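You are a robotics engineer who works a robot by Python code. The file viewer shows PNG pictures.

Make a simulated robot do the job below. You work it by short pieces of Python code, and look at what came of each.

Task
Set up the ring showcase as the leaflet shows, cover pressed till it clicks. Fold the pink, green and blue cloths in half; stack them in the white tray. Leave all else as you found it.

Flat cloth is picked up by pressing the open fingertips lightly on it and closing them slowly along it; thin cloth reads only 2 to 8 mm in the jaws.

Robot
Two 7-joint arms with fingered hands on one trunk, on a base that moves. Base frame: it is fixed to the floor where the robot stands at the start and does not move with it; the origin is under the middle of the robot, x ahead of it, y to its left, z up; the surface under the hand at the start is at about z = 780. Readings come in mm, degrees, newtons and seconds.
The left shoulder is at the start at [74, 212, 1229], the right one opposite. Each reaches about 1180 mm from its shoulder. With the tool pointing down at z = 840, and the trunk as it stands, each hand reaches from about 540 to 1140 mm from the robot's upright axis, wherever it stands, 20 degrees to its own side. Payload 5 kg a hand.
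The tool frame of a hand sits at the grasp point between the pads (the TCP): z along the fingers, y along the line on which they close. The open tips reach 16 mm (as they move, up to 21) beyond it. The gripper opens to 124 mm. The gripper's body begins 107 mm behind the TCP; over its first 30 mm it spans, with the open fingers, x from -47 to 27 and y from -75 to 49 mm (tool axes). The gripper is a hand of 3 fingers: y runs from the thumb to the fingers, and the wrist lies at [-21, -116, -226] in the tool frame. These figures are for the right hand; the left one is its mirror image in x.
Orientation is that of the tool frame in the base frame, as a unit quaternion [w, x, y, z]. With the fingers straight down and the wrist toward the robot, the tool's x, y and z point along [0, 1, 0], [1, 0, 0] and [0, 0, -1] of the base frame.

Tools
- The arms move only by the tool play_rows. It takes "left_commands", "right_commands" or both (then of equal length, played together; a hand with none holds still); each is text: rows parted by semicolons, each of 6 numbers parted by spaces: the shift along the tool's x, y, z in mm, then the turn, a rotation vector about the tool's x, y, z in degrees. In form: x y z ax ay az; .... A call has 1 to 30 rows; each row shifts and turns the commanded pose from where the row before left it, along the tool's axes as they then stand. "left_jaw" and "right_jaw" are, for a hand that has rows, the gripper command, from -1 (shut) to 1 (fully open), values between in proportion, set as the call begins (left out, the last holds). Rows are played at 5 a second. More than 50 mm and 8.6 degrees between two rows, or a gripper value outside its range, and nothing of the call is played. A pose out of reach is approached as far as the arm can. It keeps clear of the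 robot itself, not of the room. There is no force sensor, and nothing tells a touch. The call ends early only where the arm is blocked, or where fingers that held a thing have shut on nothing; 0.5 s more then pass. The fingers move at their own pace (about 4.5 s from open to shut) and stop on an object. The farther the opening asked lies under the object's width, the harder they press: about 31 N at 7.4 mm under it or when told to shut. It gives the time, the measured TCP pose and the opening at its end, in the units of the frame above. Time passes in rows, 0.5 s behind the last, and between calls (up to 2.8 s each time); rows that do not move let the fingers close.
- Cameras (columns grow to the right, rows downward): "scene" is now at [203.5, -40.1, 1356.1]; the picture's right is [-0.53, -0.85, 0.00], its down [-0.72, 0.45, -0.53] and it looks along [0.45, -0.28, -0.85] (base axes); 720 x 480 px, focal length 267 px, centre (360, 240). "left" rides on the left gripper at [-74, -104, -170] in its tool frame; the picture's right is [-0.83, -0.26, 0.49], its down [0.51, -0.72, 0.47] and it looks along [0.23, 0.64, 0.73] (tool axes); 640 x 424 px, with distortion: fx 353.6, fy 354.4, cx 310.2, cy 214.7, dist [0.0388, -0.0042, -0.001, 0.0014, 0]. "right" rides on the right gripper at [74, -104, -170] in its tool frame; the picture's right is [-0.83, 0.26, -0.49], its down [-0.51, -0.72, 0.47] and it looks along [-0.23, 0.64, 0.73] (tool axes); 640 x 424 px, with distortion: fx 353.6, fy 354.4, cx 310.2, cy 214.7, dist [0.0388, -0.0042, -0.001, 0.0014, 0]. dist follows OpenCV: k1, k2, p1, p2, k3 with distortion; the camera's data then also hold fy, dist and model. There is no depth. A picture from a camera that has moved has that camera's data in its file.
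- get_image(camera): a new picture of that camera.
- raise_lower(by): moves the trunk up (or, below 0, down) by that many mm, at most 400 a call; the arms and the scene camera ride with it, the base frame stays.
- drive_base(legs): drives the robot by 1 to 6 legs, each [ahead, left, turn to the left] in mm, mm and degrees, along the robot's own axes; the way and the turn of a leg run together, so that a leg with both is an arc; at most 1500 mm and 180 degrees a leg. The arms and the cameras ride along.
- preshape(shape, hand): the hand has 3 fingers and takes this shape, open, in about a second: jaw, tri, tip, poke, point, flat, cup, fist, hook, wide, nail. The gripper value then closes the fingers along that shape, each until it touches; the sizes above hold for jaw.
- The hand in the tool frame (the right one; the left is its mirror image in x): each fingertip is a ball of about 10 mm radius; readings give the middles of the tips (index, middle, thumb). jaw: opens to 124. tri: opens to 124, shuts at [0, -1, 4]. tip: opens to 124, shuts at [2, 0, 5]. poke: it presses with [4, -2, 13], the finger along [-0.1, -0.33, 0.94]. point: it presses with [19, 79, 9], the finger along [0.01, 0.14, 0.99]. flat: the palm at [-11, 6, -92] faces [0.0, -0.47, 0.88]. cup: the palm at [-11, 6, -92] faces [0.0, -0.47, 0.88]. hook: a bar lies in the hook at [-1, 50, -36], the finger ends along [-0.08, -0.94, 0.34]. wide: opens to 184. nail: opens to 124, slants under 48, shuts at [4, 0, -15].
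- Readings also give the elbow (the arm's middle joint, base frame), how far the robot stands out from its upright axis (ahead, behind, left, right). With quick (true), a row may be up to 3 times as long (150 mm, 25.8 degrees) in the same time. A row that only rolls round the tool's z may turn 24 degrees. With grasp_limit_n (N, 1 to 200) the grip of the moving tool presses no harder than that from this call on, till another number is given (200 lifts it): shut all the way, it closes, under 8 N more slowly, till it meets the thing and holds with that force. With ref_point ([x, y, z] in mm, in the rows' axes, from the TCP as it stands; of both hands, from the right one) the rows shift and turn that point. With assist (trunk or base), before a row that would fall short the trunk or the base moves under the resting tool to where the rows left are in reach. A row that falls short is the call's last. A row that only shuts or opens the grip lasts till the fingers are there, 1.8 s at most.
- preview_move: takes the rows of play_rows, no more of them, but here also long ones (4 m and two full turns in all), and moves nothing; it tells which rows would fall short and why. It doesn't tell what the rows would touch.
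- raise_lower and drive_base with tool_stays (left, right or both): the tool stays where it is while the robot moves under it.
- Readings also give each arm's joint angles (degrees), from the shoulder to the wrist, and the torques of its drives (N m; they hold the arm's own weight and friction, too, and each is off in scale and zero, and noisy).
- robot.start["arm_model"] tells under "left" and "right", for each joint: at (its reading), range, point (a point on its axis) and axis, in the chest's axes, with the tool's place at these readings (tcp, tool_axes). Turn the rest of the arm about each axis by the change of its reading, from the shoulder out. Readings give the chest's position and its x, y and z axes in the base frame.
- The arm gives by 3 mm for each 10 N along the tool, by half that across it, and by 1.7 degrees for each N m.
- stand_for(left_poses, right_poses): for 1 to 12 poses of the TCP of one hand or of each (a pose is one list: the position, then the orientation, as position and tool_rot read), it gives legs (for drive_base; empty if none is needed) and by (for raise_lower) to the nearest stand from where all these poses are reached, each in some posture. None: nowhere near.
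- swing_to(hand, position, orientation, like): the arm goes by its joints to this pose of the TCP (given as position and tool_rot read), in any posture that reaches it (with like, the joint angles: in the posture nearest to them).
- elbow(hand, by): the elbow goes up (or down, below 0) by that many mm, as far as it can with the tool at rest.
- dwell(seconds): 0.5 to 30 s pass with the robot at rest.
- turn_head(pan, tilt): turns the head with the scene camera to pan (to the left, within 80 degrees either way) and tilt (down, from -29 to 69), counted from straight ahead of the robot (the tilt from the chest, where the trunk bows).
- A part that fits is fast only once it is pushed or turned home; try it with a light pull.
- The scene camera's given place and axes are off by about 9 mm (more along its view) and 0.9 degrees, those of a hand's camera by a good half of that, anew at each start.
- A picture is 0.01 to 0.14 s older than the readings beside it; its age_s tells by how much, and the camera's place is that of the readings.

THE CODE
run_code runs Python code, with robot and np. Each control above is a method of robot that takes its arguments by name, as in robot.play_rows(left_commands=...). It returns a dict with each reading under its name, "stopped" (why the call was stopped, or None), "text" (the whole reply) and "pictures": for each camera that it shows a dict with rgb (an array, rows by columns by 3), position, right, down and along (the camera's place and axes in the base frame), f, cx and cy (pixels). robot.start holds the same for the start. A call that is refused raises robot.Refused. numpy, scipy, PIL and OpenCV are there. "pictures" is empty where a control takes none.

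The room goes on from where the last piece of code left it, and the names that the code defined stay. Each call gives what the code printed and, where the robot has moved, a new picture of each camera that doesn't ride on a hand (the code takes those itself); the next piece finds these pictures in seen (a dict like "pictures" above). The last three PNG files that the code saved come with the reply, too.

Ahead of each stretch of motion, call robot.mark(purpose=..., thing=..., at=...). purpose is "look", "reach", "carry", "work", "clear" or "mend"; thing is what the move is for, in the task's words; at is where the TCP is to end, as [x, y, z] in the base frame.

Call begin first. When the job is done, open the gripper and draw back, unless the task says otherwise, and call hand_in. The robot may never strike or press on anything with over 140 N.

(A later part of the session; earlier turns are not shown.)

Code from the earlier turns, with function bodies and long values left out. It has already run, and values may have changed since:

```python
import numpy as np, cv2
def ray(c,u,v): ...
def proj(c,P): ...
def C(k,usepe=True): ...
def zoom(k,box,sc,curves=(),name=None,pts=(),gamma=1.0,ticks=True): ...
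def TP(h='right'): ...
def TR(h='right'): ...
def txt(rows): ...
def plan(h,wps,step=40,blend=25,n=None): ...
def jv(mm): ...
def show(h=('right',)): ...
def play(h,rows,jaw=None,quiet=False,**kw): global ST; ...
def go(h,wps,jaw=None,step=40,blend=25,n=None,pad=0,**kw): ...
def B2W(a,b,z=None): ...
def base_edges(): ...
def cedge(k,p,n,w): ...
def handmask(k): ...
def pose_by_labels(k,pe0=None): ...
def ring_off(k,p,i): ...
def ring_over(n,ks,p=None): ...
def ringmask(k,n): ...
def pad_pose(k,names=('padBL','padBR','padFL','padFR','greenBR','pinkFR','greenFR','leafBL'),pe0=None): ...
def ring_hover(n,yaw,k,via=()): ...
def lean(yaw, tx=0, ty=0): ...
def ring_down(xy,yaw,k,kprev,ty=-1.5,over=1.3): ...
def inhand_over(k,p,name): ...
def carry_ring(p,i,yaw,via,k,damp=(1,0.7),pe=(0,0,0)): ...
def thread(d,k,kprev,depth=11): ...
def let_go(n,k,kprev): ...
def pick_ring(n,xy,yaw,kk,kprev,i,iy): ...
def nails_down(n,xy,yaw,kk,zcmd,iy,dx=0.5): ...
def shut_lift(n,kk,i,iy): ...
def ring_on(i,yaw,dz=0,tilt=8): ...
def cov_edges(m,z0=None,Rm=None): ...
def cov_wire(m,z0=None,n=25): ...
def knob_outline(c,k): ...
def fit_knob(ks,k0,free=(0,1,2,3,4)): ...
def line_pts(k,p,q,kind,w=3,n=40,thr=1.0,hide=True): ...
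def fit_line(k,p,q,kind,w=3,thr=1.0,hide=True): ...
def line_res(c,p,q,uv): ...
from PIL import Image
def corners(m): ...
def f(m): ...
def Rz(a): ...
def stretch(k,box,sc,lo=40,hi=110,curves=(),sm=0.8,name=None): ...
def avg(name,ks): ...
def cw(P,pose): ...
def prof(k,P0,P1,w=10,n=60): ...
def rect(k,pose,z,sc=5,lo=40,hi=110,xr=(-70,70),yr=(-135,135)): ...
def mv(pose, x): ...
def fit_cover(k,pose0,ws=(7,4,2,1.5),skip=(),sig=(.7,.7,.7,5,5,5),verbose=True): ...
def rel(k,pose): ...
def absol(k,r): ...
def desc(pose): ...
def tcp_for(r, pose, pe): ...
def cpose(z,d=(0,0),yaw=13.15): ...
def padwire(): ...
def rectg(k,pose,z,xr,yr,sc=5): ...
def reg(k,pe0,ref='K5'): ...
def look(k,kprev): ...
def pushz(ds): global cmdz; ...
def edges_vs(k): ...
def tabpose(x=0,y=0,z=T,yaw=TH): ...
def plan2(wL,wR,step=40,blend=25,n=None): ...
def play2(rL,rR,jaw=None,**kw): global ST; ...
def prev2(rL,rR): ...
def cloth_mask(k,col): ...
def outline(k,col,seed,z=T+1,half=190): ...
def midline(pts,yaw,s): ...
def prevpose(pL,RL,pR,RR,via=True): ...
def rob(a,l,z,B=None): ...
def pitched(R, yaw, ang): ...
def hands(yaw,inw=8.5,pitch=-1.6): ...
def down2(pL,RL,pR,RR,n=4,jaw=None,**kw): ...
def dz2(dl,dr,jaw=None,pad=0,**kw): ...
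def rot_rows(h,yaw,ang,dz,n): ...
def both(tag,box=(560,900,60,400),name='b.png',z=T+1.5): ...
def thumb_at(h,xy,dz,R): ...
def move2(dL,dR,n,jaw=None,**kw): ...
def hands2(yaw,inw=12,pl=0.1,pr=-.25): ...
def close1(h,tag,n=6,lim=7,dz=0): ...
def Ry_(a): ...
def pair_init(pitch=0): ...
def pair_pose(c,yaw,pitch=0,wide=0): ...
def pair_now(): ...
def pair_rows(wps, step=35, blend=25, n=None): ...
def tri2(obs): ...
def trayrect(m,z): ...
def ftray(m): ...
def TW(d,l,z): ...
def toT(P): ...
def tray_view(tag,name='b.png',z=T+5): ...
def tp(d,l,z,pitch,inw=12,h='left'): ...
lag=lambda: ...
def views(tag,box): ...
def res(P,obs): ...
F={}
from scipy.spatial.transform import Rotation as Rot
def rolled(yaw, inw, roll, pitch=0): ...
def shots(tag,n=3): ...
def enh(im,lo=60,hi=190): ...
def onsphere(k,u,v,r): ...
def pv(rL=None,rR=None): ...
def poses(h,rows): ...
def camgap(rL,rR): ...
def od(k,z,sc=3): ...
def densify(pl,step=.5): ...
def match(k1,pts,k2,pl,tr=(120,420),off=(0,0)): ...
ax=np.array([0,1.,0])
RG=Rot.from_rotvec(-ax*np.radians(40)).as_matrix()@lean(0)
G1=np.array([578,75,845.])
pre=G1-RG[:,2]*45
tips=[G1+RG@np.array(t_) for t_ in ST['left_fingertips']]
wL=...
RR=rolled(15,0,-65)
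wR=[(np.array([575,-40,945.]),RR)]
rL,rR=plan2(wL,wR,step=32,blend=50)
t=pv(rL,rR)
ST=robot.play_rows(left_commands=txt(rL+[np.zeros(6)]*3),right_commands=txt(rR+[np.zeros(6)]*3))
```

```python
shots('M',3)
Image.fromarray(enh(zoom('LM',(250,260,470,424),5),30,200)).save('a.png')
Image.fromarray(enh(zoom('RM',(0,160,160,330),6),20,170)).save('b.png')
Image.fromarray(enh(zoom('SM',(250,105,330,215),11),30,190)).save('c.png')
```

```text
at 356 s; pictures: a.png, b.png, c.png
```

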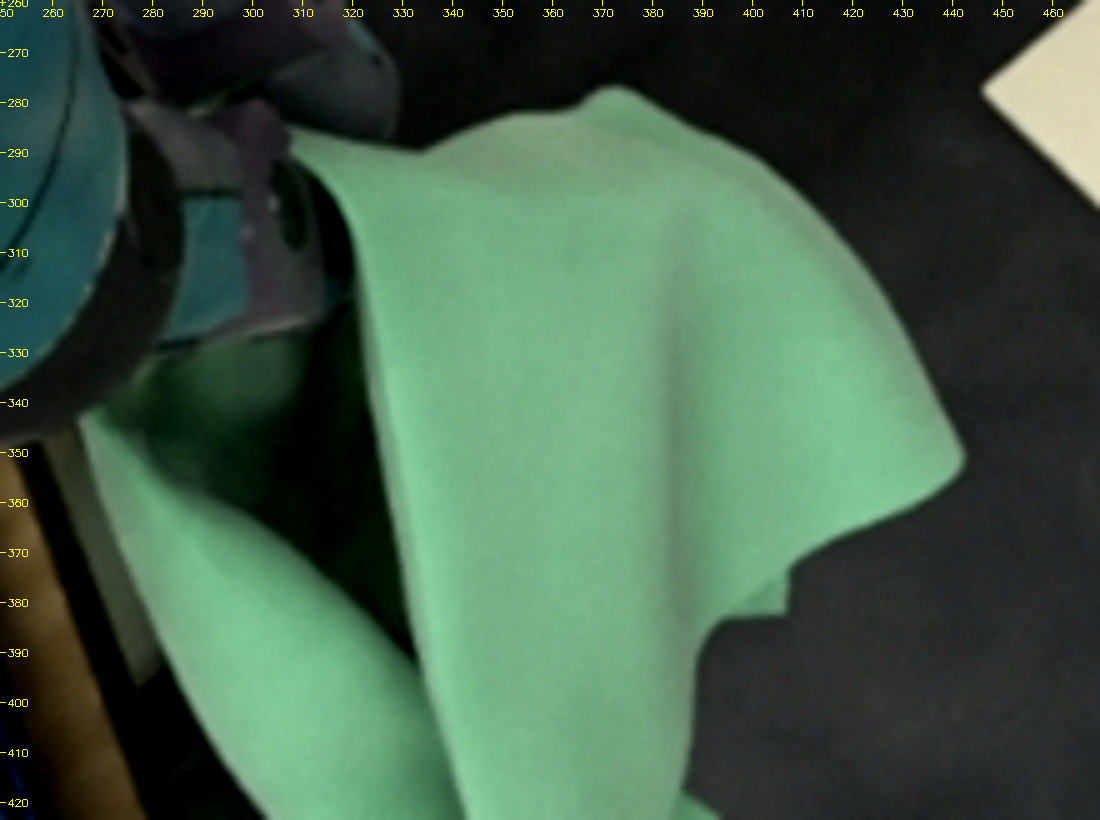

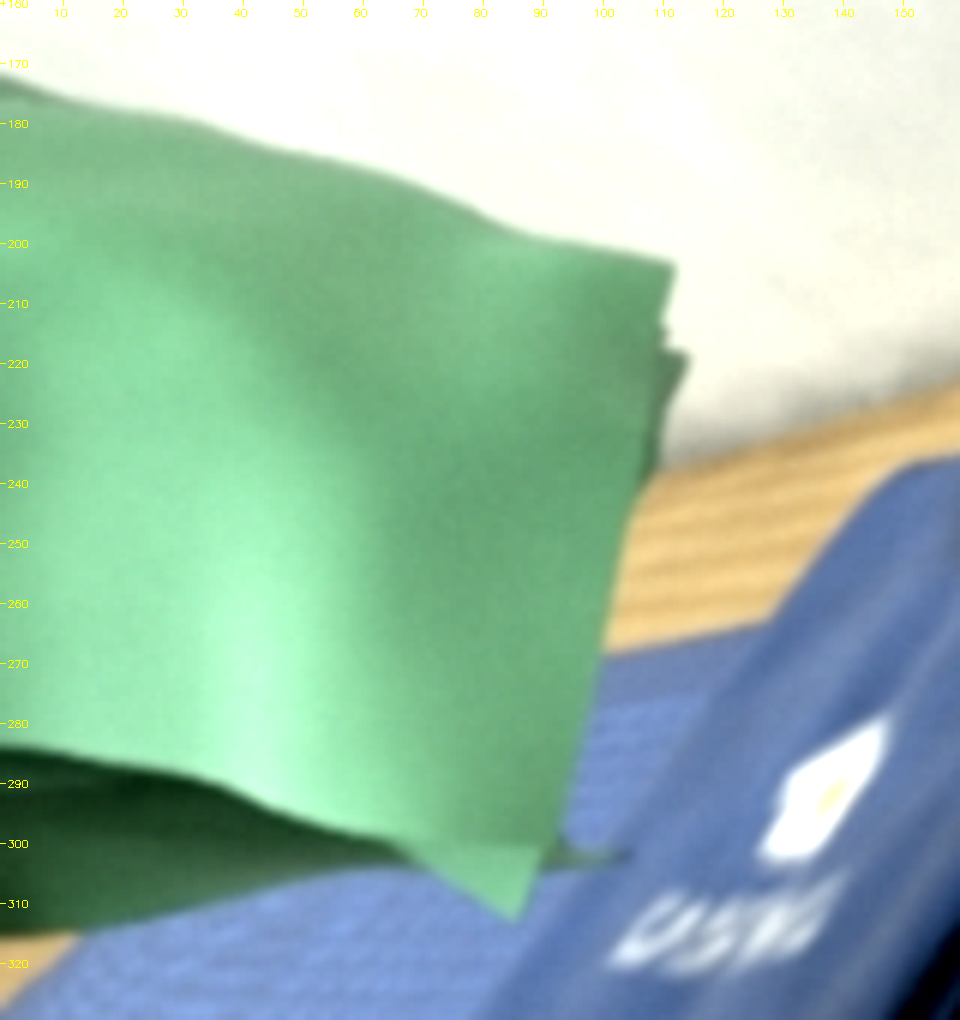

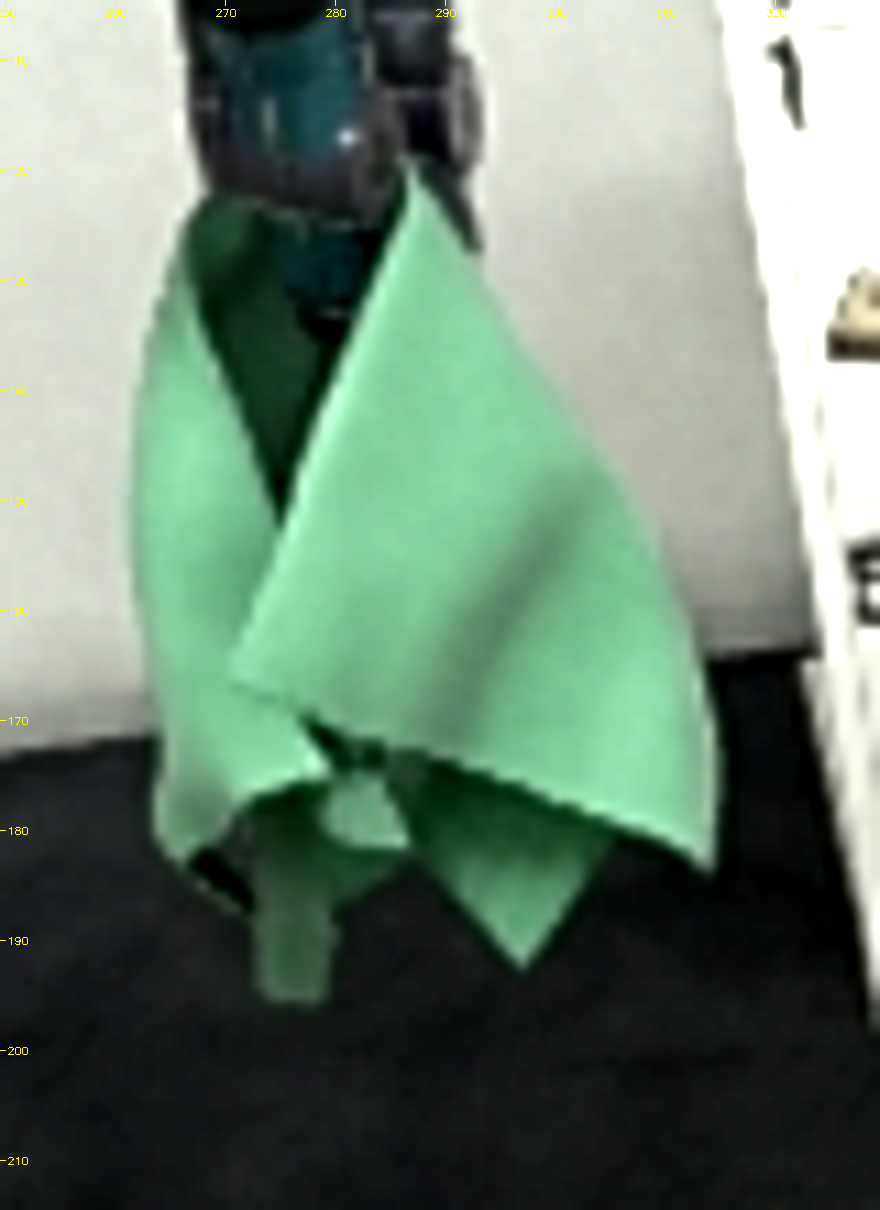

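```python
A=TP('left')+TR('left')@np.array([-4,-2,4.]);print('grip',A,proj(C('SM'),A),proj(C('LM'),A))
feats={'P2':[('LM',443,351),('SM',314,184)],'P3':[('LM',407,382.5),('RM',86,313),('SM',297,192.5)],'P4':[('LM',372,277),('RM',112,203)]}
for n,o in feats.items():
    P=tri2(o);F[n]=P;print(n,P.round(1),'r',round(np.linalg.norm(P-A)),res(P,o),[proj(C(k),P)[0].round(0).tolist() for k in ('LM','RM','SM')])
def along(k,u,v,ts):
    c=C(k);d=ray(c,u,v);d/=np.linalg.norm(d)
    for t in ts:
        P=np.array(c['position'])+d*t;print('   ',t,P.round(0),'r',round(np.linalg.norm(P-A)),[(q[0],proj(C(q),P)[0].round(0).tolist()) for q in ('L'+k[1:],'R'+k[1:],'S'+k[1:]) if q!=k])
print(C('SM')['position'])
for uv in [(270.5,166),(279,175),(276,195.5),(286.5,181.5),(265,183)]:
    print(uv);along('SM',*uv,range(480,700,30))
```

```text
grip [ 542.6  130.1 1121.1] [[284.2 125.6]] [[307.9 290.4]]
P2 [ 510.6   87.8 1006.6] r 126 [[0.8, -0.5], [-0.3, 0.0]] [[444.0, 350.0], [89.0, 301.0], [314.0, 184.0]]
P3 [503.6 126.2 991.1] r 136 [[0.8, 1.3], [1.1, -0.2], [-0.2, -0.4]] [[408.0, 384.0], [87.0, 313.0], [297.0, 192.0]]
P4 [ 573.9  107.9 1036.5] r 93 [[0.2, 0.4], [0.1, -0.4]] [[372.0, 277.0], [112.0, 203.0], [305.0, 155.0]]
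[  48.7  -10.8 1370.2]
(270.5, 166)
    480 [ 426.  135. 1112.] r 117 [('L', [388.0, 561.0]), ('R', [-271.0, 325.0])]
    510 [ 450.  144. 1096.] r 97 [('L', [361.0, 490.0]), ('R', [-166.0, 298.0])]
    540 [ 473.  153. 1080.] r 84 [('L', [343.0, 440.0]), ('R', [-87.0, 277.0])]
    570 [ 497.  163. 1063.] r 80 [('L', [329.0, 403.0]), ('R', [-25.0, 260.0])]
    600 [ 520.  172. 1047.] r 88 [('L', [319.0, 375.0]), ('R', [25.0, 247.0])]
    630 [ 544.  181. 1031.] r 103 [('L', [311.0, 353.0]), ('R', [66.0, 236.0])]
    660 [ 568.  190. 1015.] r 124 [('L', [304.0, 335.0]), ('R', [100.0, 227.0])]
    690 [591. 199. 999.] r 148 [('L', [298.0, 320.0]), ('R', [129.0, 220.0])]
(279, 175)
    480 [ 420.  124. 1098.] r 125 [('L', [430.0, 564.0]), ('R', [-255.0, 356.0])]
    510 [ 444.  132. 1081.] r 107 [('L', [399.0, 494.0]), ('R', [-149.0, 325.0])]
    540 [ 467.  140. 1064.] r 96 [('L', [378.0, 445.0]), ('R', [-69.0, 302.0])]
    570 [ 490.  149. 1047.] r 93 [('L', [361.0, 408.0]), ('R', [-7.0, 284.0])]
    600 [ 513.  157. 1030.] r 100 [('L', [349.0, 380.0]), ('R', [42.0, 269.0])]
    630 [ 537.  166. 1013.] r 114 [('L', [339.0, 358.0]), ('R', [83.0, 257.0])]
    660 [560. 174. 996.] r 134 [('L', [331.0, 340.0]), ('R', [117.0, 247.0])]
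    690 [583. 183. 979.] r 157 [('L', [325.0, 325.0]), ('R', [145.0, 239.0])]
(276, 195.5)
    480 [ 398.  131. 1073.] r 153 [('L', [457.0, 632.0]), ('R', [-235.0, 420.0])]
    510 [ 420.  140. 1054.] r 140 [('L', [424.0, 555.0]), ('R', [-135.0, 385.0])]
    540 [ 441.  149. 1036.] r 134 [('L', [400.0, 501.0]), ('R', [-59.0, 358.0])]
    570 [ 463.  157. 1017.] r 134 [('L', [382.0, 460.0]), ('R', [0.0, 337.0])]
    600 [485. 166. 998.] r 140 [('L', [369.0, 430.0]), ('R', [48.0, 320.0])]
    630 [507. 175. 980.] r 153 [('L', [358.0, 405.0]), ('R', [87.0, 307.0])]
    660 [529. 184. 961.] r 169 [('L', [349.0, 385.0]), ('R', [120.0, 295.0])]
    690 [551. 193. 943.] r 189 [('L', [342.0, 368.0]), ('R', [148.0, 285.0])]
(286.5, 181.5)
    480 [ 416.  113. 1087.] r 132 [('L', [466.0, 564.0]), ('R', [-244.0, 381.0])]
    510 [ 439.  121. 1070.] r 116 [('L', [431.0, 495.0]), ('R', [-137.0, 347.0])]
    540 [ 462.  128. 1052.] r 106 [('L', [406.0, 446.0]), ('R', [-56.0, 322.0])]
    570 [ 485.  136. 1034.] r 104 [('L', [388.0, 410.0]), ('R', [6.0, 302.0])]
    600 [ 508.  144. 1017.] r 111 [('L', [374.0, 383.0]), ('R', [56.0, 286.0])]
    630 [531. 151. 999.] r 125 [('L', [363.0, 360.0]), ('R', [97.0, 273.0])]
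    660 [554. 159. 981.] r 143 [('L', [354.0, 342.0]), ('R', [131.0, 263.0])]
    690 [577. 167. 964.] r 165 [('L', [346.0, 327.0]), ('R', [159.0, 254.0])]
(265, 183)
    480 [ 407.  146. 1092.] r 139 [('L', [400.0, 623.0]), ('R', [-254.0, 375.0])]
    510 [ 430.  156. 1075.] r 125 [('L', [373.0, 545.0]), ('R', [-155.0, 344.0])]
    540 [ 452.  166. 1057.] r 116 [('L', [354.0, 491.0]), ('R', [-79.0, 321.0])]
    570 [ 474.  175. 1040.] r 115 [('L', [340.0, 451.0]), ('R', [-20.0, 303.0])]
    600 [ 497.  185. 1023.] r 122 [('L', [329.0, 420.0]), ('R', [28.0, 288.0])]
    630 [ 519.  195. 1005.] r 135 [('L', [320.0, 396.0]), ('R', [67.0, 276.0])]
    660 [542. 205. 988.] r 153 [('L', [313.0, 376.0]), ('R', [100.0, 266.0])]
    690 [564. 215. 970.] r 174 [('L', [307.0, 359.0]), ('R', [128.0, 257.0])]
at 356 s; pictures: none, as the robot has not moved
```

```python
O=TP('left')
foldS=[(286.8,119),(283,130),(279,141),(275,153),(270.5,166)]
foldL=[(307,289),(315,296),(320,306),(322,330),(327,360),(333,390),(343,424),(360,480)]
print('right wing')
for p,o in zip(foldS,match('SM',foldS,'LM',foldL,tr=(450,700))): print(p,[((q-O).round(0).tolist(),proj(C('LM'),q)[0].round(0).tolist()) for q in o])
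wingL=[(266,343),(275,350),(285,357),(300,364),(312,373),(322,382),(334,392)]
wingS=[(267,124),(266,128),(270,140),(275,153),(279,165),(280,175)]
print('left wing')
for p,o in zip(wingL,match('LM',wingL,'SM',wingS,tr=(150,400))): print(p,[((q-O).round(0).tolist(),proj(C('SM'),q)[0].round(0).tolist()) for q in o])
for n in ('P2','P3','P4'): print(n,(F[n]-O).round())
Image.fromarray(enh(zoom('SM',(255,115,320,200),14),60,170)).save('c.png')
```

```text
right wing
(286.8, 119) [([-27.0, -19.0, 20.0], [321.0, 305.0])]
(283, 130) [([-28.0, -7.0, 1.0], [322.0, 327.0]), ([7.0, 3.0, -18.0], [305.0, 290.0])]
(279, 141) [([-41.0, 1.0, -13.0], [327.0, 362.0])]
(275, 153) [([-61.0, 8.0, -25.0], [339.0, 409.0]), ([-58.0, 9.0, -27.0], [337.0, 403.0])]
(270.5, 166) [([-91.0, 12.0, -32.0], [358.0, 480.0])]
left wing
(266, 343) [([-27.0, 21.0, 13.0], [266.0, 124.0]), ([-25.0, 23.0, 9.0], [266.0, 125.0]), ([-23.0, 25.0, 6.0], [265.0, 127.0])]
(275, 350) [([-34.0, 15.0, 15.0], [268.0, 124.0]), ([-32.0, 18.0, 10.0], [267.0, 126.0]), ([-30.0, 20.0, 7.0], [267.0, 128.0]), ([-28.0, 22.0, 3.0], [267.0, 129.0])]
(285, 357) [([-31.0, 21.0, -5.0], [268.0, 134.0])]
(300, 364) [([-34.0, 19.0, -16.0], [270.0, 141.0])]
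(312, 373) [([-39.0, 16.0, -23.0], [272.0, 145.0])]
(322, 382) [([-45.0, 14.0, -27.0], [274.0, 149.0])]
(334, 392) [([-50.0, 11.0, -33.0], [275.0, 154.0])]
P2 [ -34.  -46. -118.]
P3 [ -41.   -8. -134.]
P4 [ 29. -26. -89.]
at 356 s; pictures: c.png
```

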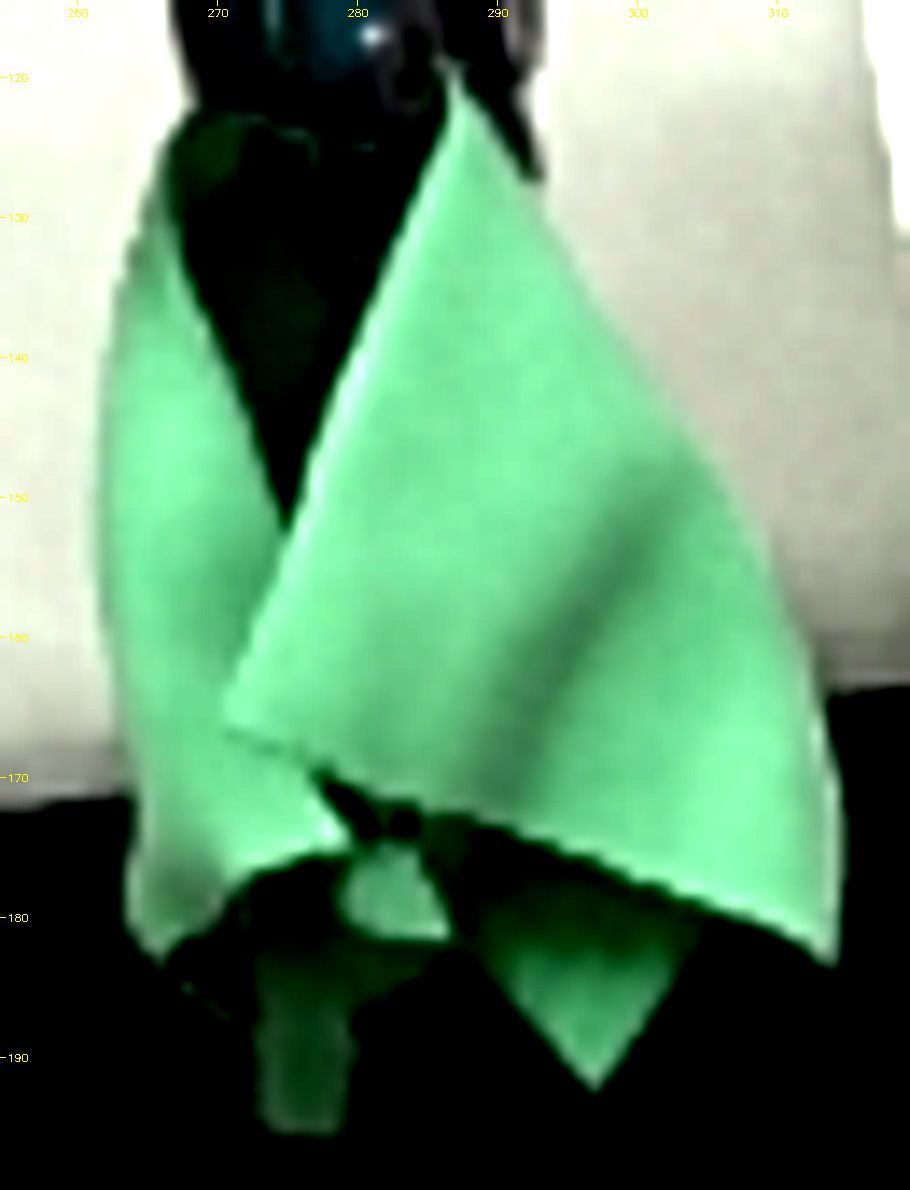

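```python
HS=np.array([[0,22,0,14],[-3,45,-45,26],[-5,35,-95,34],[0,-22,0,12],[0,-40,-40,20],[0,-55,-90,30],[-10,-30,-140,48],[-15,-75,-185,45],[-21,-116,-226,60],[74,-104,-170,24],[45,-95,-178,16]],float)
def handgap(pl,Rl,pr,Rr):
    a=pl+(HS[:,:3]*[-1,1,1])@Rl.T;b=pr+HS[:,:3]@Rr.T
    return (np.linalg.norm(a[:,None]-b[None],axis=2)-HS[:,3][:,None]-HS[:,3][None]).min()
def gaps(rL,rR): return [round(handgap(*a,*b)) for a,b in zip(poses('left',rL),poses('right',rR))]
unit=lambda v:np.array(v,float)/np.linalg.norm(v)
P1=np.array([-90,12,-32.]);xt=unit(np.array([-28,-7,1])-P1);n=unit(np.cross(-xt,F['P2']-O-P1));zt=np.cross(xt,n)
print(xt.round(2),n.round(2),zt.round(2))
psi=75;OL=np.array([555,95,1030.]);Q=Rz(psi)
def grasp_frame(xt,n,zt,ang):
    a=np.radians(ang);z=zt*np.cos(a)+xt*np.sin(a);x=np.cross(n,z);return np.c_[x,n,z]
RGr=Q@grasp_frame(xt,n,zt,40);G2=OL+Q@(P1+22*xt+16*zt+12*n)
print(G2.round(),RGr.round(2),'gap at grasp',handgap(OL,lean(psi),G2,RGr))
pre=G2-RGr[:,2]*65
rL,rR=plan2([(OL,lean(psi))],[(pre,RGr)],step=27)
t=pv(rL,rR);print(len(rL),t[0],gaps(rL,rR))
```

```text
[ 0.8 -0.3  0.5] [-0.4 -0.8  0.3] [ 0.3 -0.5 -0.8]
[547.  23. 998.] [[ 0.   0.7  0.7]
 [ 0.5 -0.6  0.6]
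 [ 0.9  0.3 -0.3]] gap at grasp 32.07293013125726
18 every row is in reach [217, 212, 203, 194, 182, 170, 158, 147, 136, 125, 115, 106, 97, 90, 82, 73, 69, 67]
at 356 s; pictures: scene
```

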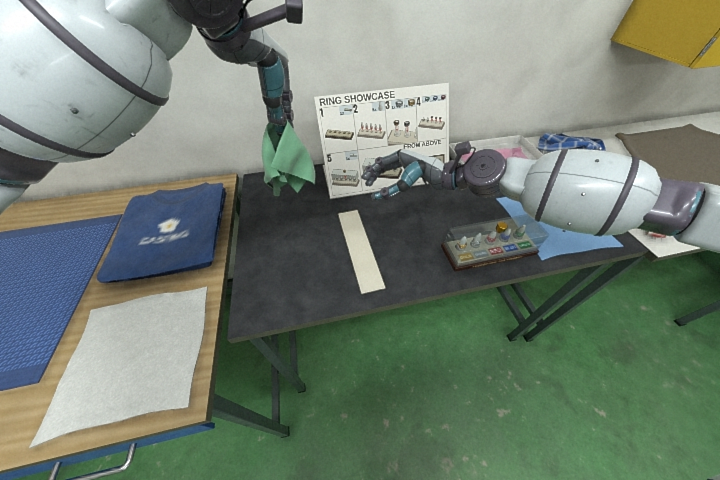

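```python
robot.mark(purpose='mend',thing='green cloth',at=[float(x) for x in G2])
ST=robot.play_rows(left_commands=txt(rL+[np.zeros(6)]*2),right_commands=txt(rR+[np.zeros(6)]*2),right_jaw=jv(32));show(('left','right'));print(ST['left_elbow'],ST['right_elbow'])
shots('N',2)
O=TP('left');Qn=TR('left')@lean(0).T
pts=[O+Qn@p for p in (P1,[-28,-7,1],F['P2']-[544.6,134.1,1125.1])]
tips=[G2+RGr@np.array(t_) for t_ in ST['right_fingertips']]
Image.fromarray(np.hstack([zoom('LN',(220,200,560,424),2.6,pts=pts),zoom('RN',(100,170,440,394),2.6,pts=pts,curves=[np.array(tips)])])).save('a.png')
Image.fromarray(zoom('SN',(250,100,400,250),6,pts=pts)).save('b.png')
```

```text
left t 360.8 p [ 554.7   96.6 1030.4] yaw 75.2 z-axis [0.0, 0.002, -1.0] gap 0.0 [[-8.9, 4.4, 5.2], [18.1, 1.6, 4.7], [1.3, -9.5, 3.9]] q [134.6, 14.5, -107.3, 94.5, 81.1, -104.5, 138.6] tau [40.25, 0.25, 20.0, -7.29, -1.22, -0.15, 0.56] stopped None
right t 360.8 p [ 501.3  -17.1 1020.5] yaw -41.4 z-axis [0.699, 0.625, -0.349] gap 31.6 [[9.3, 25.6, 6.1], [-16.1, 25.3, 4.5], [-0.3, -27.3, 3.7]] q [112.6, 51.1, -115.0, 138.9, 162.4, 95.5, -10.2] tau [30.15, 0.22, 14.88, 3.81, -2.19, 0.47, 0.24] stopped None
[281.9, 360.0, 1352.2] [332.1, -510.0, 1182.2]
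at 361 s; pictures: scene, a.png, b.png
```

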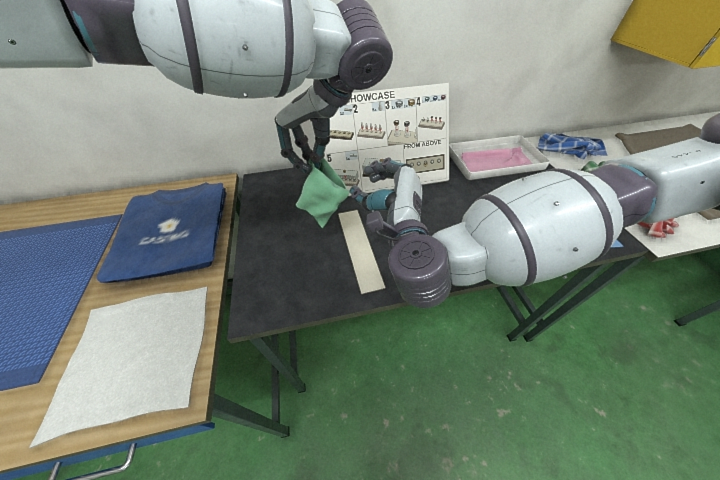

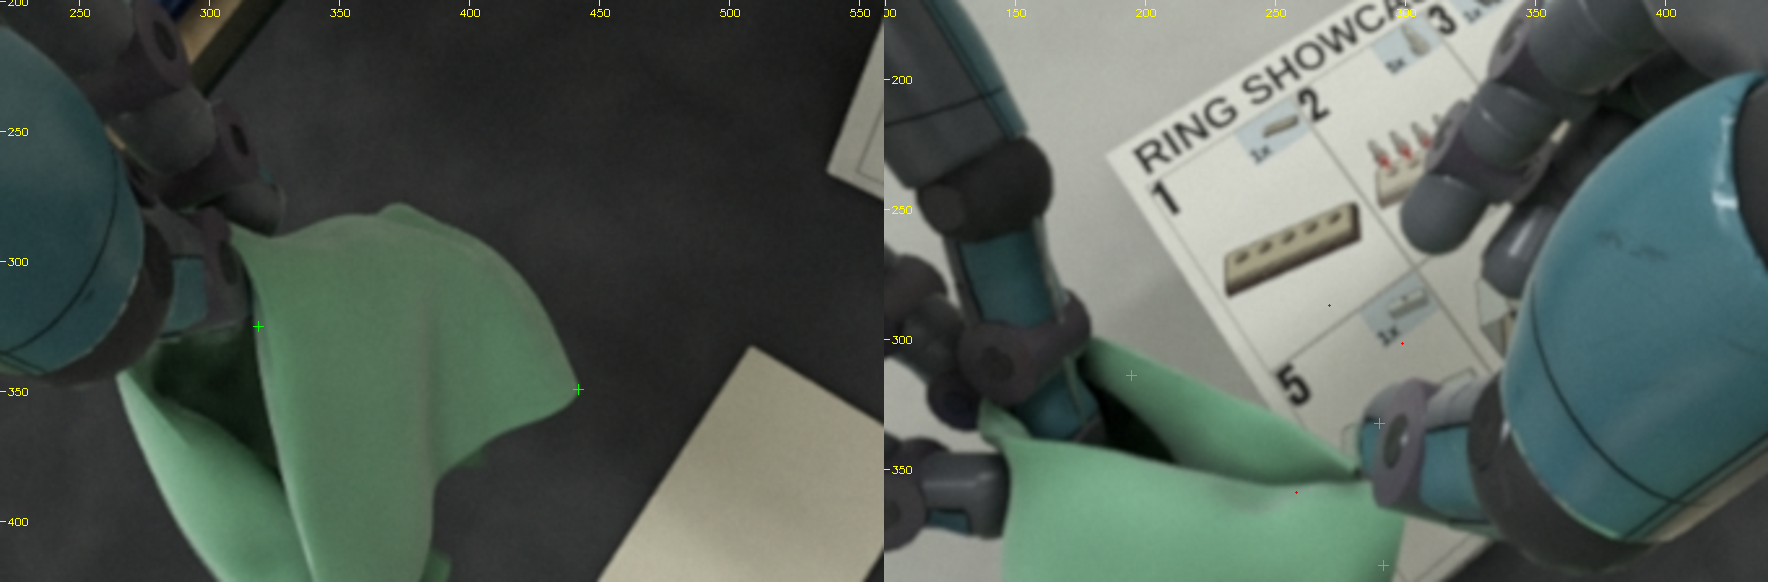

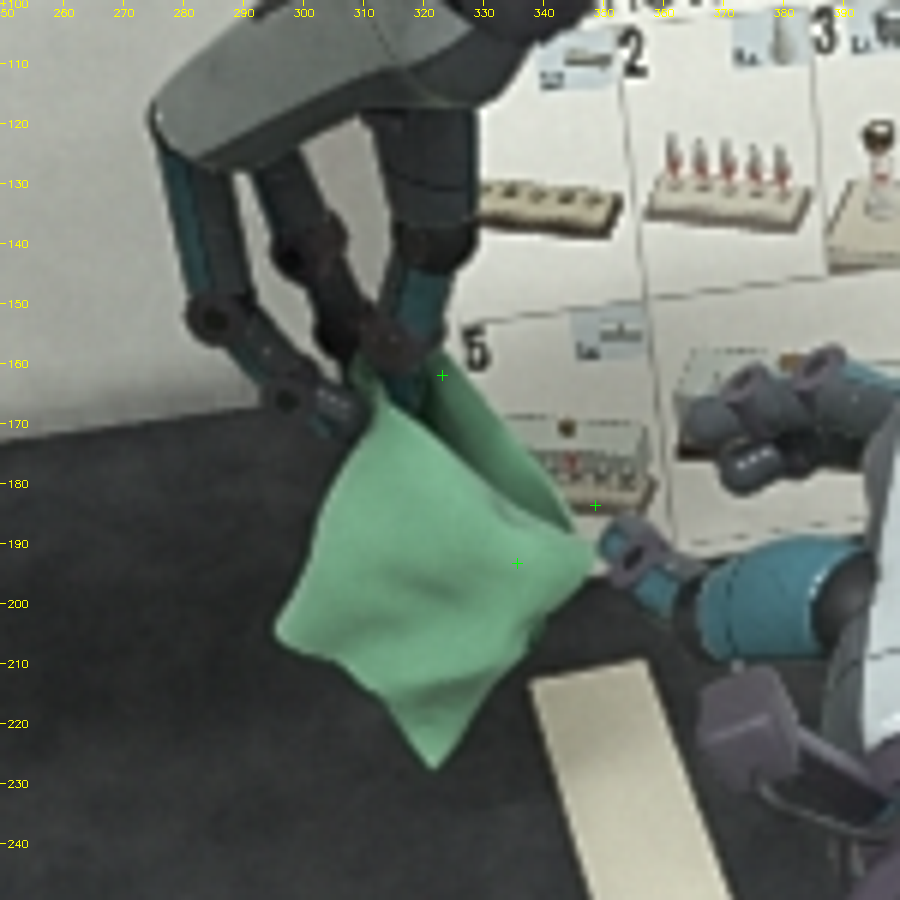

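```python
shots('O',4)
Image.fromarray(enh(zoom('RO',(110,270,340,424),6),20,190)).save('a.png')
Image.fromarray(enh(zoom('SO',(290,150,365,235),13),30,180)).save('b.png')
Image.fromarray(enh(zoom('LO',(250,260,470,424),5),20,170)).save('c.png')
```

```text
at 362 s; pictures: a.png, b.png, c.png
```

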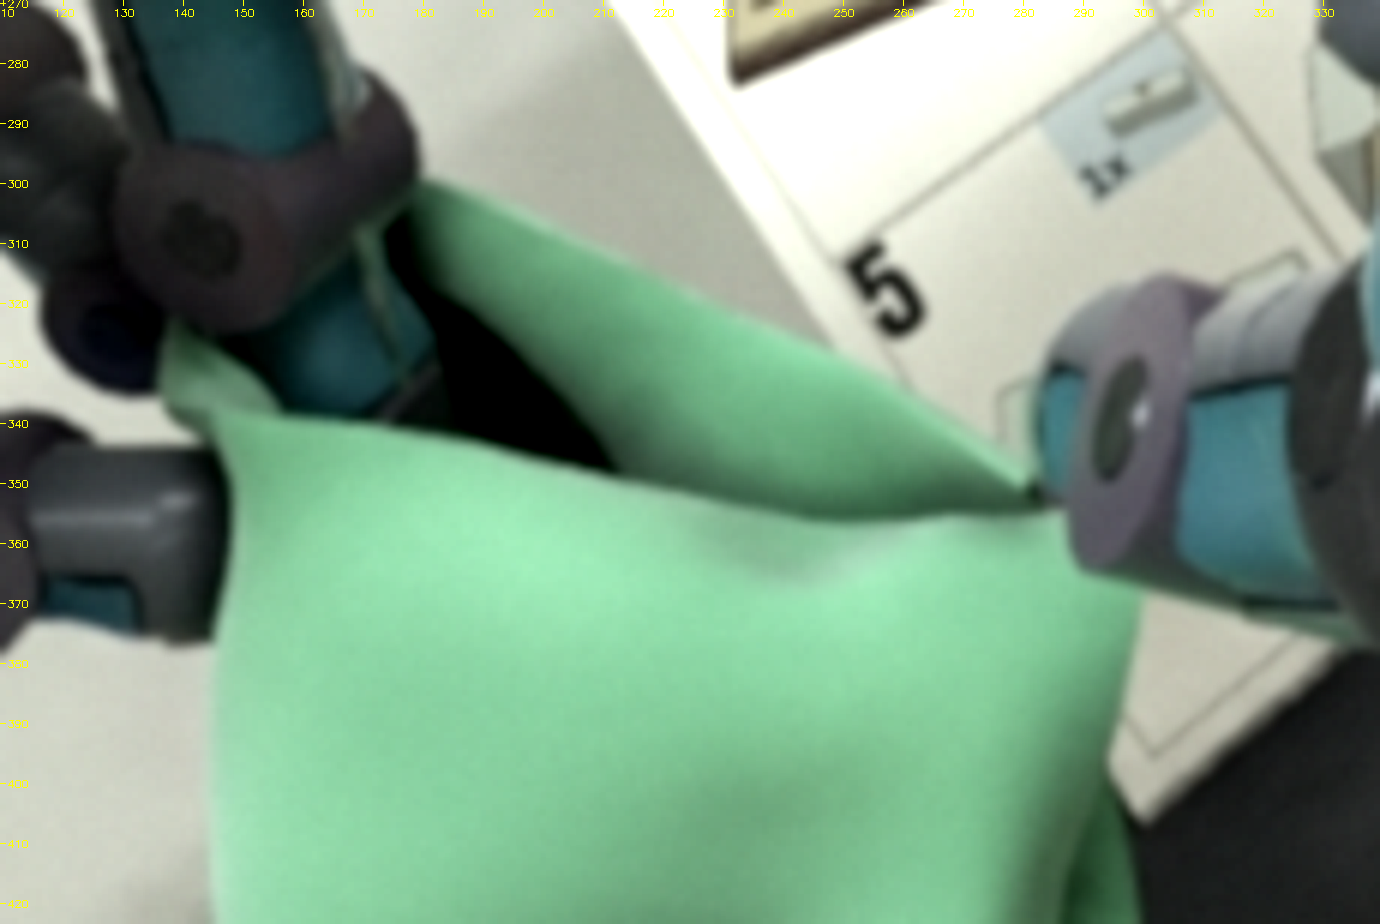

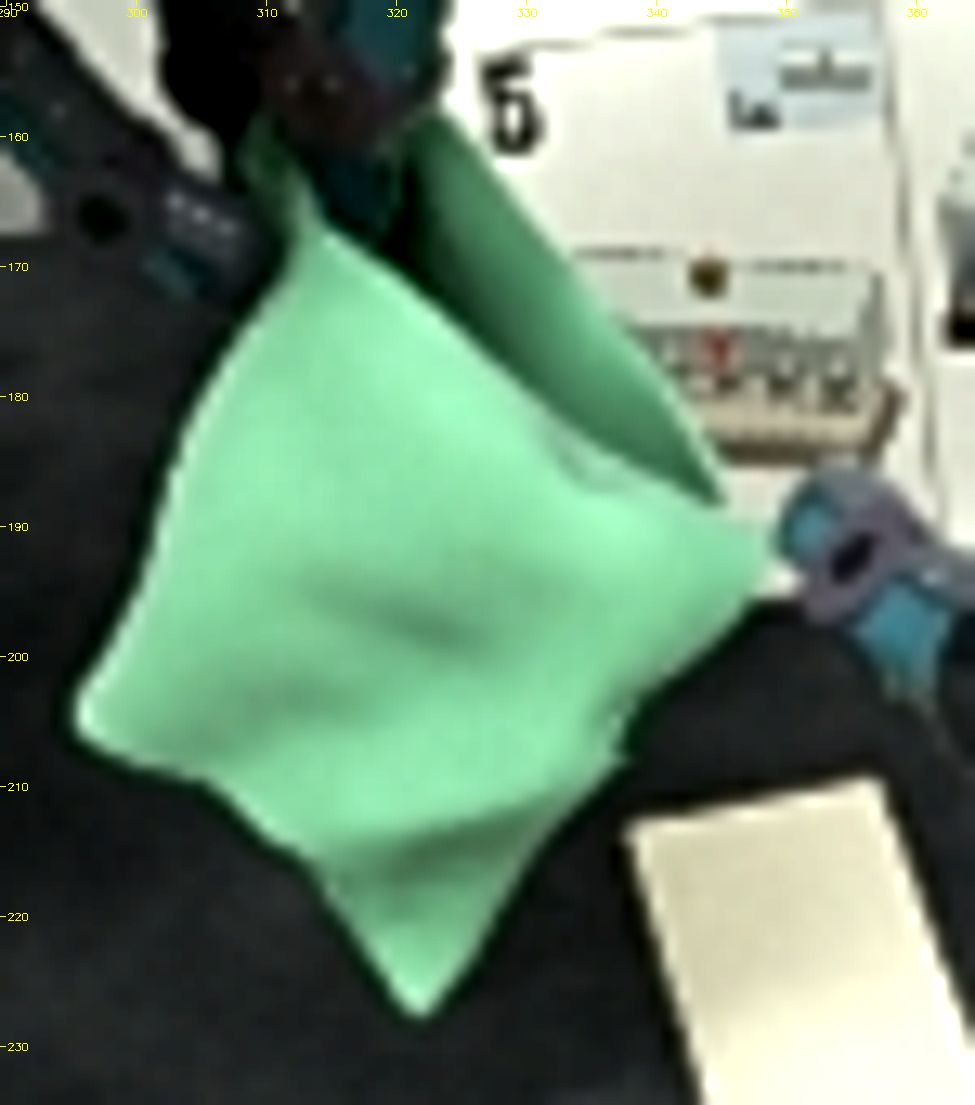

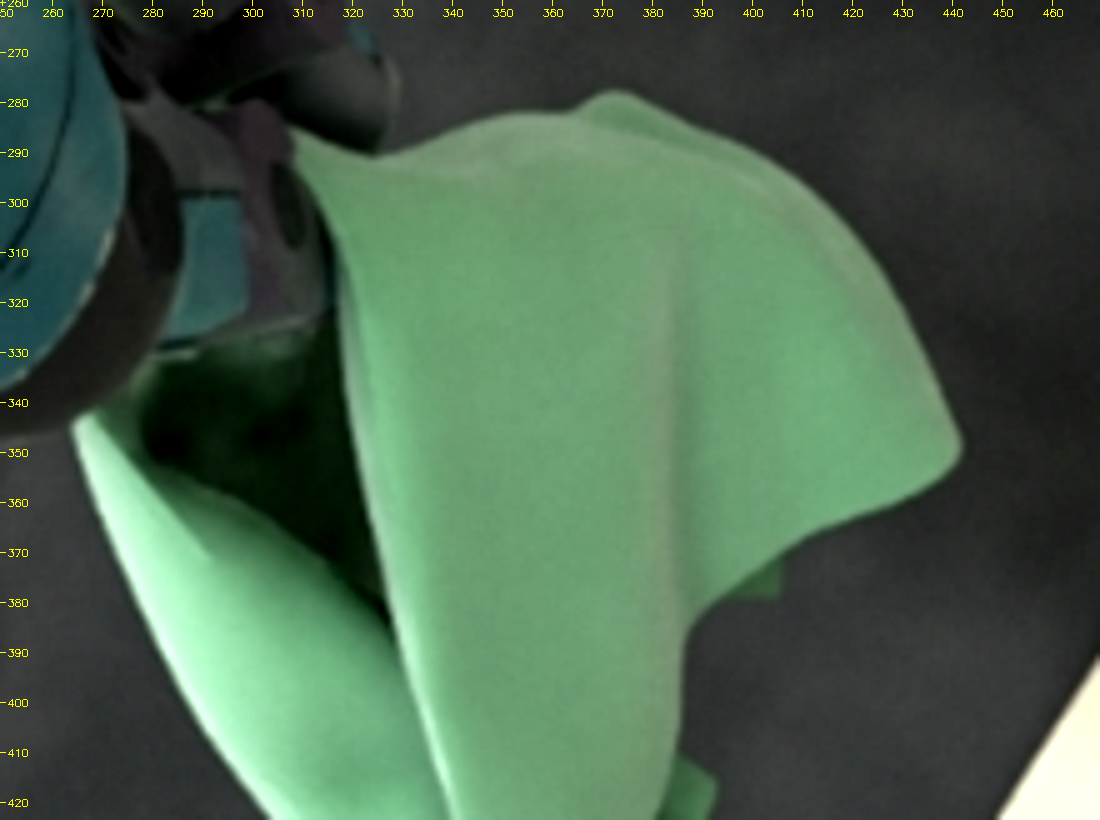

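```python
rwR=[(181,300),(200,307),(225,318),(250,328),(265,338),(281,349),(295,359)]
rwS=[(323.5,158),(330,166.5),(337,175.5),(342,182),(345,187.5),(349,193)]
rwL=[(307,289),(315,300),(318,320),(321,350),(327,385),(340,424),(360,480)]
lwR=[(146,338),(170,340),(190,344),(212,349),(232,354),(250,356),(270,355),(288,355),(300,358)]
lwS=[(313.5,166),(322,173),(330,181),(337,185),(344,188),(349.5,191.5)]
lwL=[(265,343),(280,353),(298,361),(315,373),(327,384),(345,402)]
print('right wing');RW=[]
for p,o in zip(rwR,match('RO',rwR,'LO',rwL,tr=(180,400))):
    print(p,[(q.round(0).tolist(),proj(C('SO'),q)[0].round(1).tolist(),proj(C('LO'),q)[0].round(0).tolist()) for q in o]);RW.append(o[0] if o else None)
print('left wing');LW=[]
for p,o in zip(lwR,match('RO',lwR,'LO',lwL,tr=(180,400))):
    print(p,[(q.round(0).tolist(),proj(C('SO'),q)[0].round(1).tolist(),proj(C('LO'),q)[0].round(0).tolist()) for q in o]);LW.append(o[0] if o else None)
o=[('RO',301,360),('SO',349.5,191.5)];P=tri2(o);print('lw end',P.round(),res(P,o))
O=TP('left');th=O+TR('left')@np.array(ST['left_fingertips'][2]);print('left thumb',th.round(),[proj(C(k),th)[0].round(1) for k in ('RO','SO')])
```

```text
right wing
(181, 300) [([563.0, 73.0, 1043.0], [320.5, 155.2], [315.0, 301.0])]
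(200, 307) [([552.0, 61.0, 1035.0], [326.0, 161.3], [319.0, 336.0])]
(225, 318) [([540.0, 47.0, 1023.0], [332.5, 169.2], [326.0, 378.0])]
(250, 328) [([532.0, 35.0, 1011.0], [338.3, 176.1], [337.0, 413.0])]
(265, 338) [([526.0, 29.0, 1001.0], [341.2, 181.0], [343.0, 432.0])]
(281, 349) [([521.0, 24.0, 991.0], [344.1, 186.1], [349.0, 450.0])]
(295, 359) [([516.0, 19.0, 983.0], [346.4, 190.5], [354.0, 465.0])]
left wing
(146, 338) []
(170, 340) [([525.0, 78.0, 1036.0], [317.1, 168.6], [267.0, 344.0])]
(190, 344) [([527.0, 71.0, 1025.0], [321.2, 172.0], [286.0, 356.0])]
(212, 349) [([530.0, 63.0, 1013.0], [325.6, 175.9], [307.0, 368.0])]
(232, 354) [([531.0, 55.0, 1002.0], [329.8, 179.7], [325.0, 382.0])]
(250, 356) [([532.0, 46.0, 993.0], [334.1, 182.6], [340.0, 397.0])]
(270, 355) []
(288, 355) []
(300, 358) []
lw end [502.  12. 990.] [[0.3, -2.1], [-0.3, 0.4]]
left thumb [ 551.   88. 1026.] [array([173. , 337.2]), array([314.2, 165.1])]
at 362 s; pictures: none, as the robot has not moved
```

```python
RGr=TR('right');tt=np.array(ST['right_fingertips'][2]);tcp_for=lambda p,R=None:np.array(p,float)-(RGr if R is None else R)@tt
a=tcp_for([528,52,1036]);b=tcp_for([539,49,991])
print(a.round(),b.round(),handgap(TP('left'),TR('left'),a,RGr),handgap(TP('left'),TR('left'),b,RGr))
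rR=plan('right',[(tcp_for([495,22,1035]),RGr),(a,RGr)],22,20,None);print(pv(None,rR)[0])
play('right',rR)
shots('P',2)
Image.fromarray(np.hstack([enh(zoom('RP',(170,240,400,424),4),20,190),enh(zoom('LP',(250,240,480,424),4),20,170)])).save('a.png')
Image.fromarray(enh(zoom('SP',(290,140,375,235),10),30,180)).save('b.png')
```

```text
[ 545.   33. 1046.] [ 556.   30. 1001.] 4.511433839860196 25.02611895330528
every row is in reach
right t 363.8 p [ 544.2   32.8 1045.8] yaw -41.5 z-axis [0.7, 0.624, -0.349] gap 31.6 [[9.3, 25.6, 6.1], [-16.1, 25.3, 4.5], [-0.3, -27.3, 3.7]] q [96.0, 47.3, -89.7, 132.7, 163.8, 90.7, -25.4] tau [32.32, 2.84, 17.92, 4.15, -2.24, -0.09, 0.21] stopped None
at 364 s; pictures: scene, a.png, b.png
```

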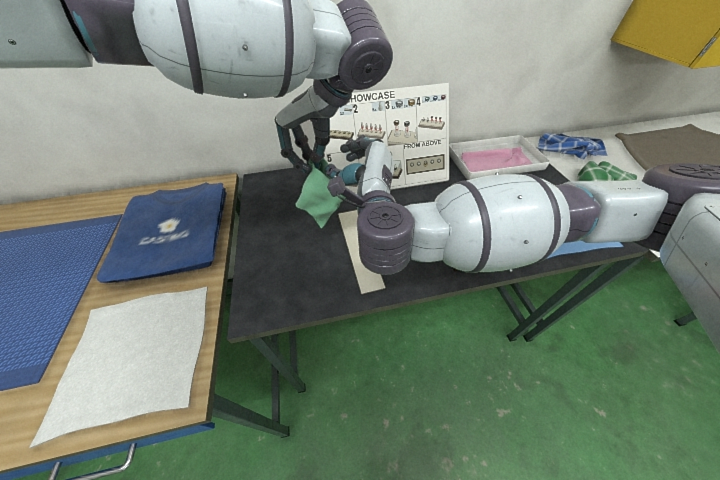

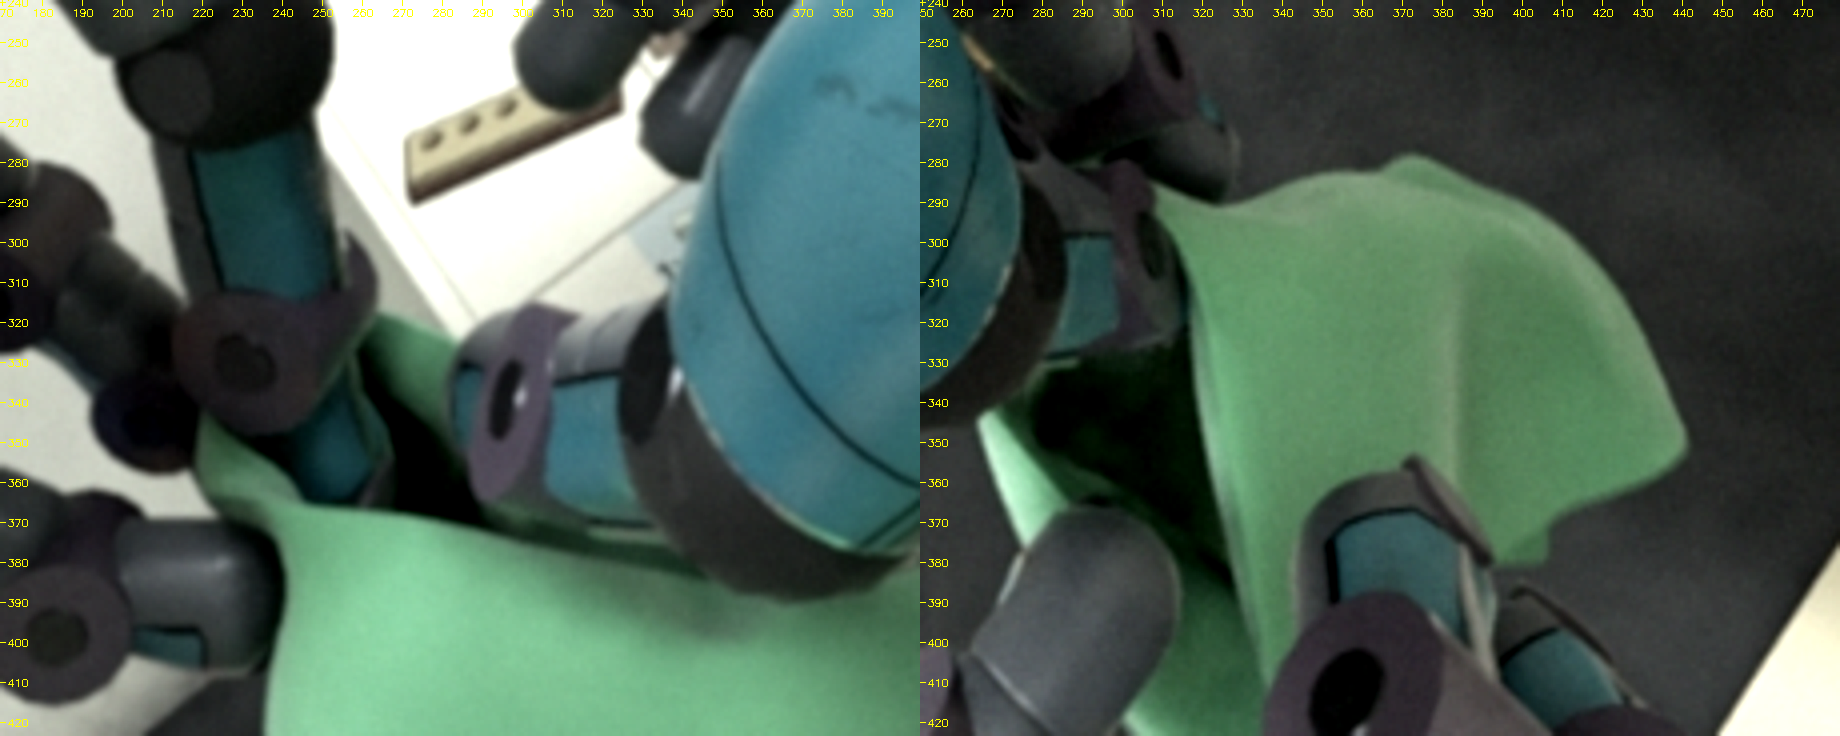

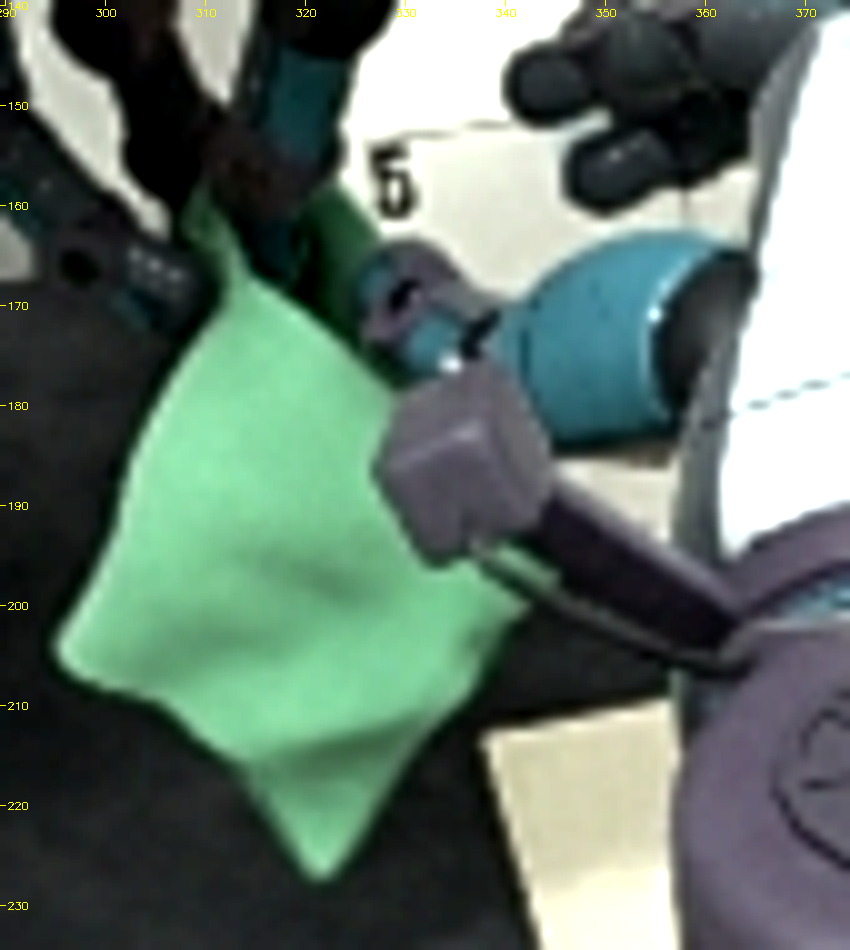

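```python
tip=TP('right')+TR('right')@tt;print(tip.round(),proj(C('LP'),tip))
for p in ([535,50,1022],[540,48,1005],[546,46,991]): print(p,proj(C('LP'),np.array(p,float)).round(),proj(C('RP'),np.array(p,float)).round())
rR=plan('right',[(tcp_for([535,49,1020]),RGr),(tcp_for([545,44,992]),RGr)],12,10,None);print(len(rR),pv(None,rR)[0])
play('right',rR)
shots('Q',2)
Image.fromarray(np.hstack([enh(zoom('RQ',(170,220,400,424),4),20,190),enh(zoom('LQ',(250,220,480,424),4),20,170)])).save('a.png')
Image.fromarray(enh(zoom('SQ',(290,140,375,235),10),30,180)).save('b.png')
```

```text
[ 527.   52. 1036.] [[290.8 382.2]]
[535, 50, 1022] [[317. 380.]] [[316. 349.]]
[540, 48, 1005] [[340. 381.]] [[331. 363.]]
[546, 46, 991] [[360. 381.]] [[342. 372.]]
7 every row is in reach
right t 366.3 p [ 562.8   24.8 1001.7] yaw -41.5 z-axis [0.7, 0.624, -0.349] gap 31.6 [[9.3, 25.6, 6.1], [-16.1, 25.3, 4.5], [-0.3, -27.3, 3.7]] q [92.5, 48.0, -90.8, 128.4, 159.5, 86.5, -22.7] tau [32.1, 3.92, 18.16, 4.9, -2.21, 0.12, 0.21] stopped None
at 367 s; pictures: scene, a.png, b.png
```

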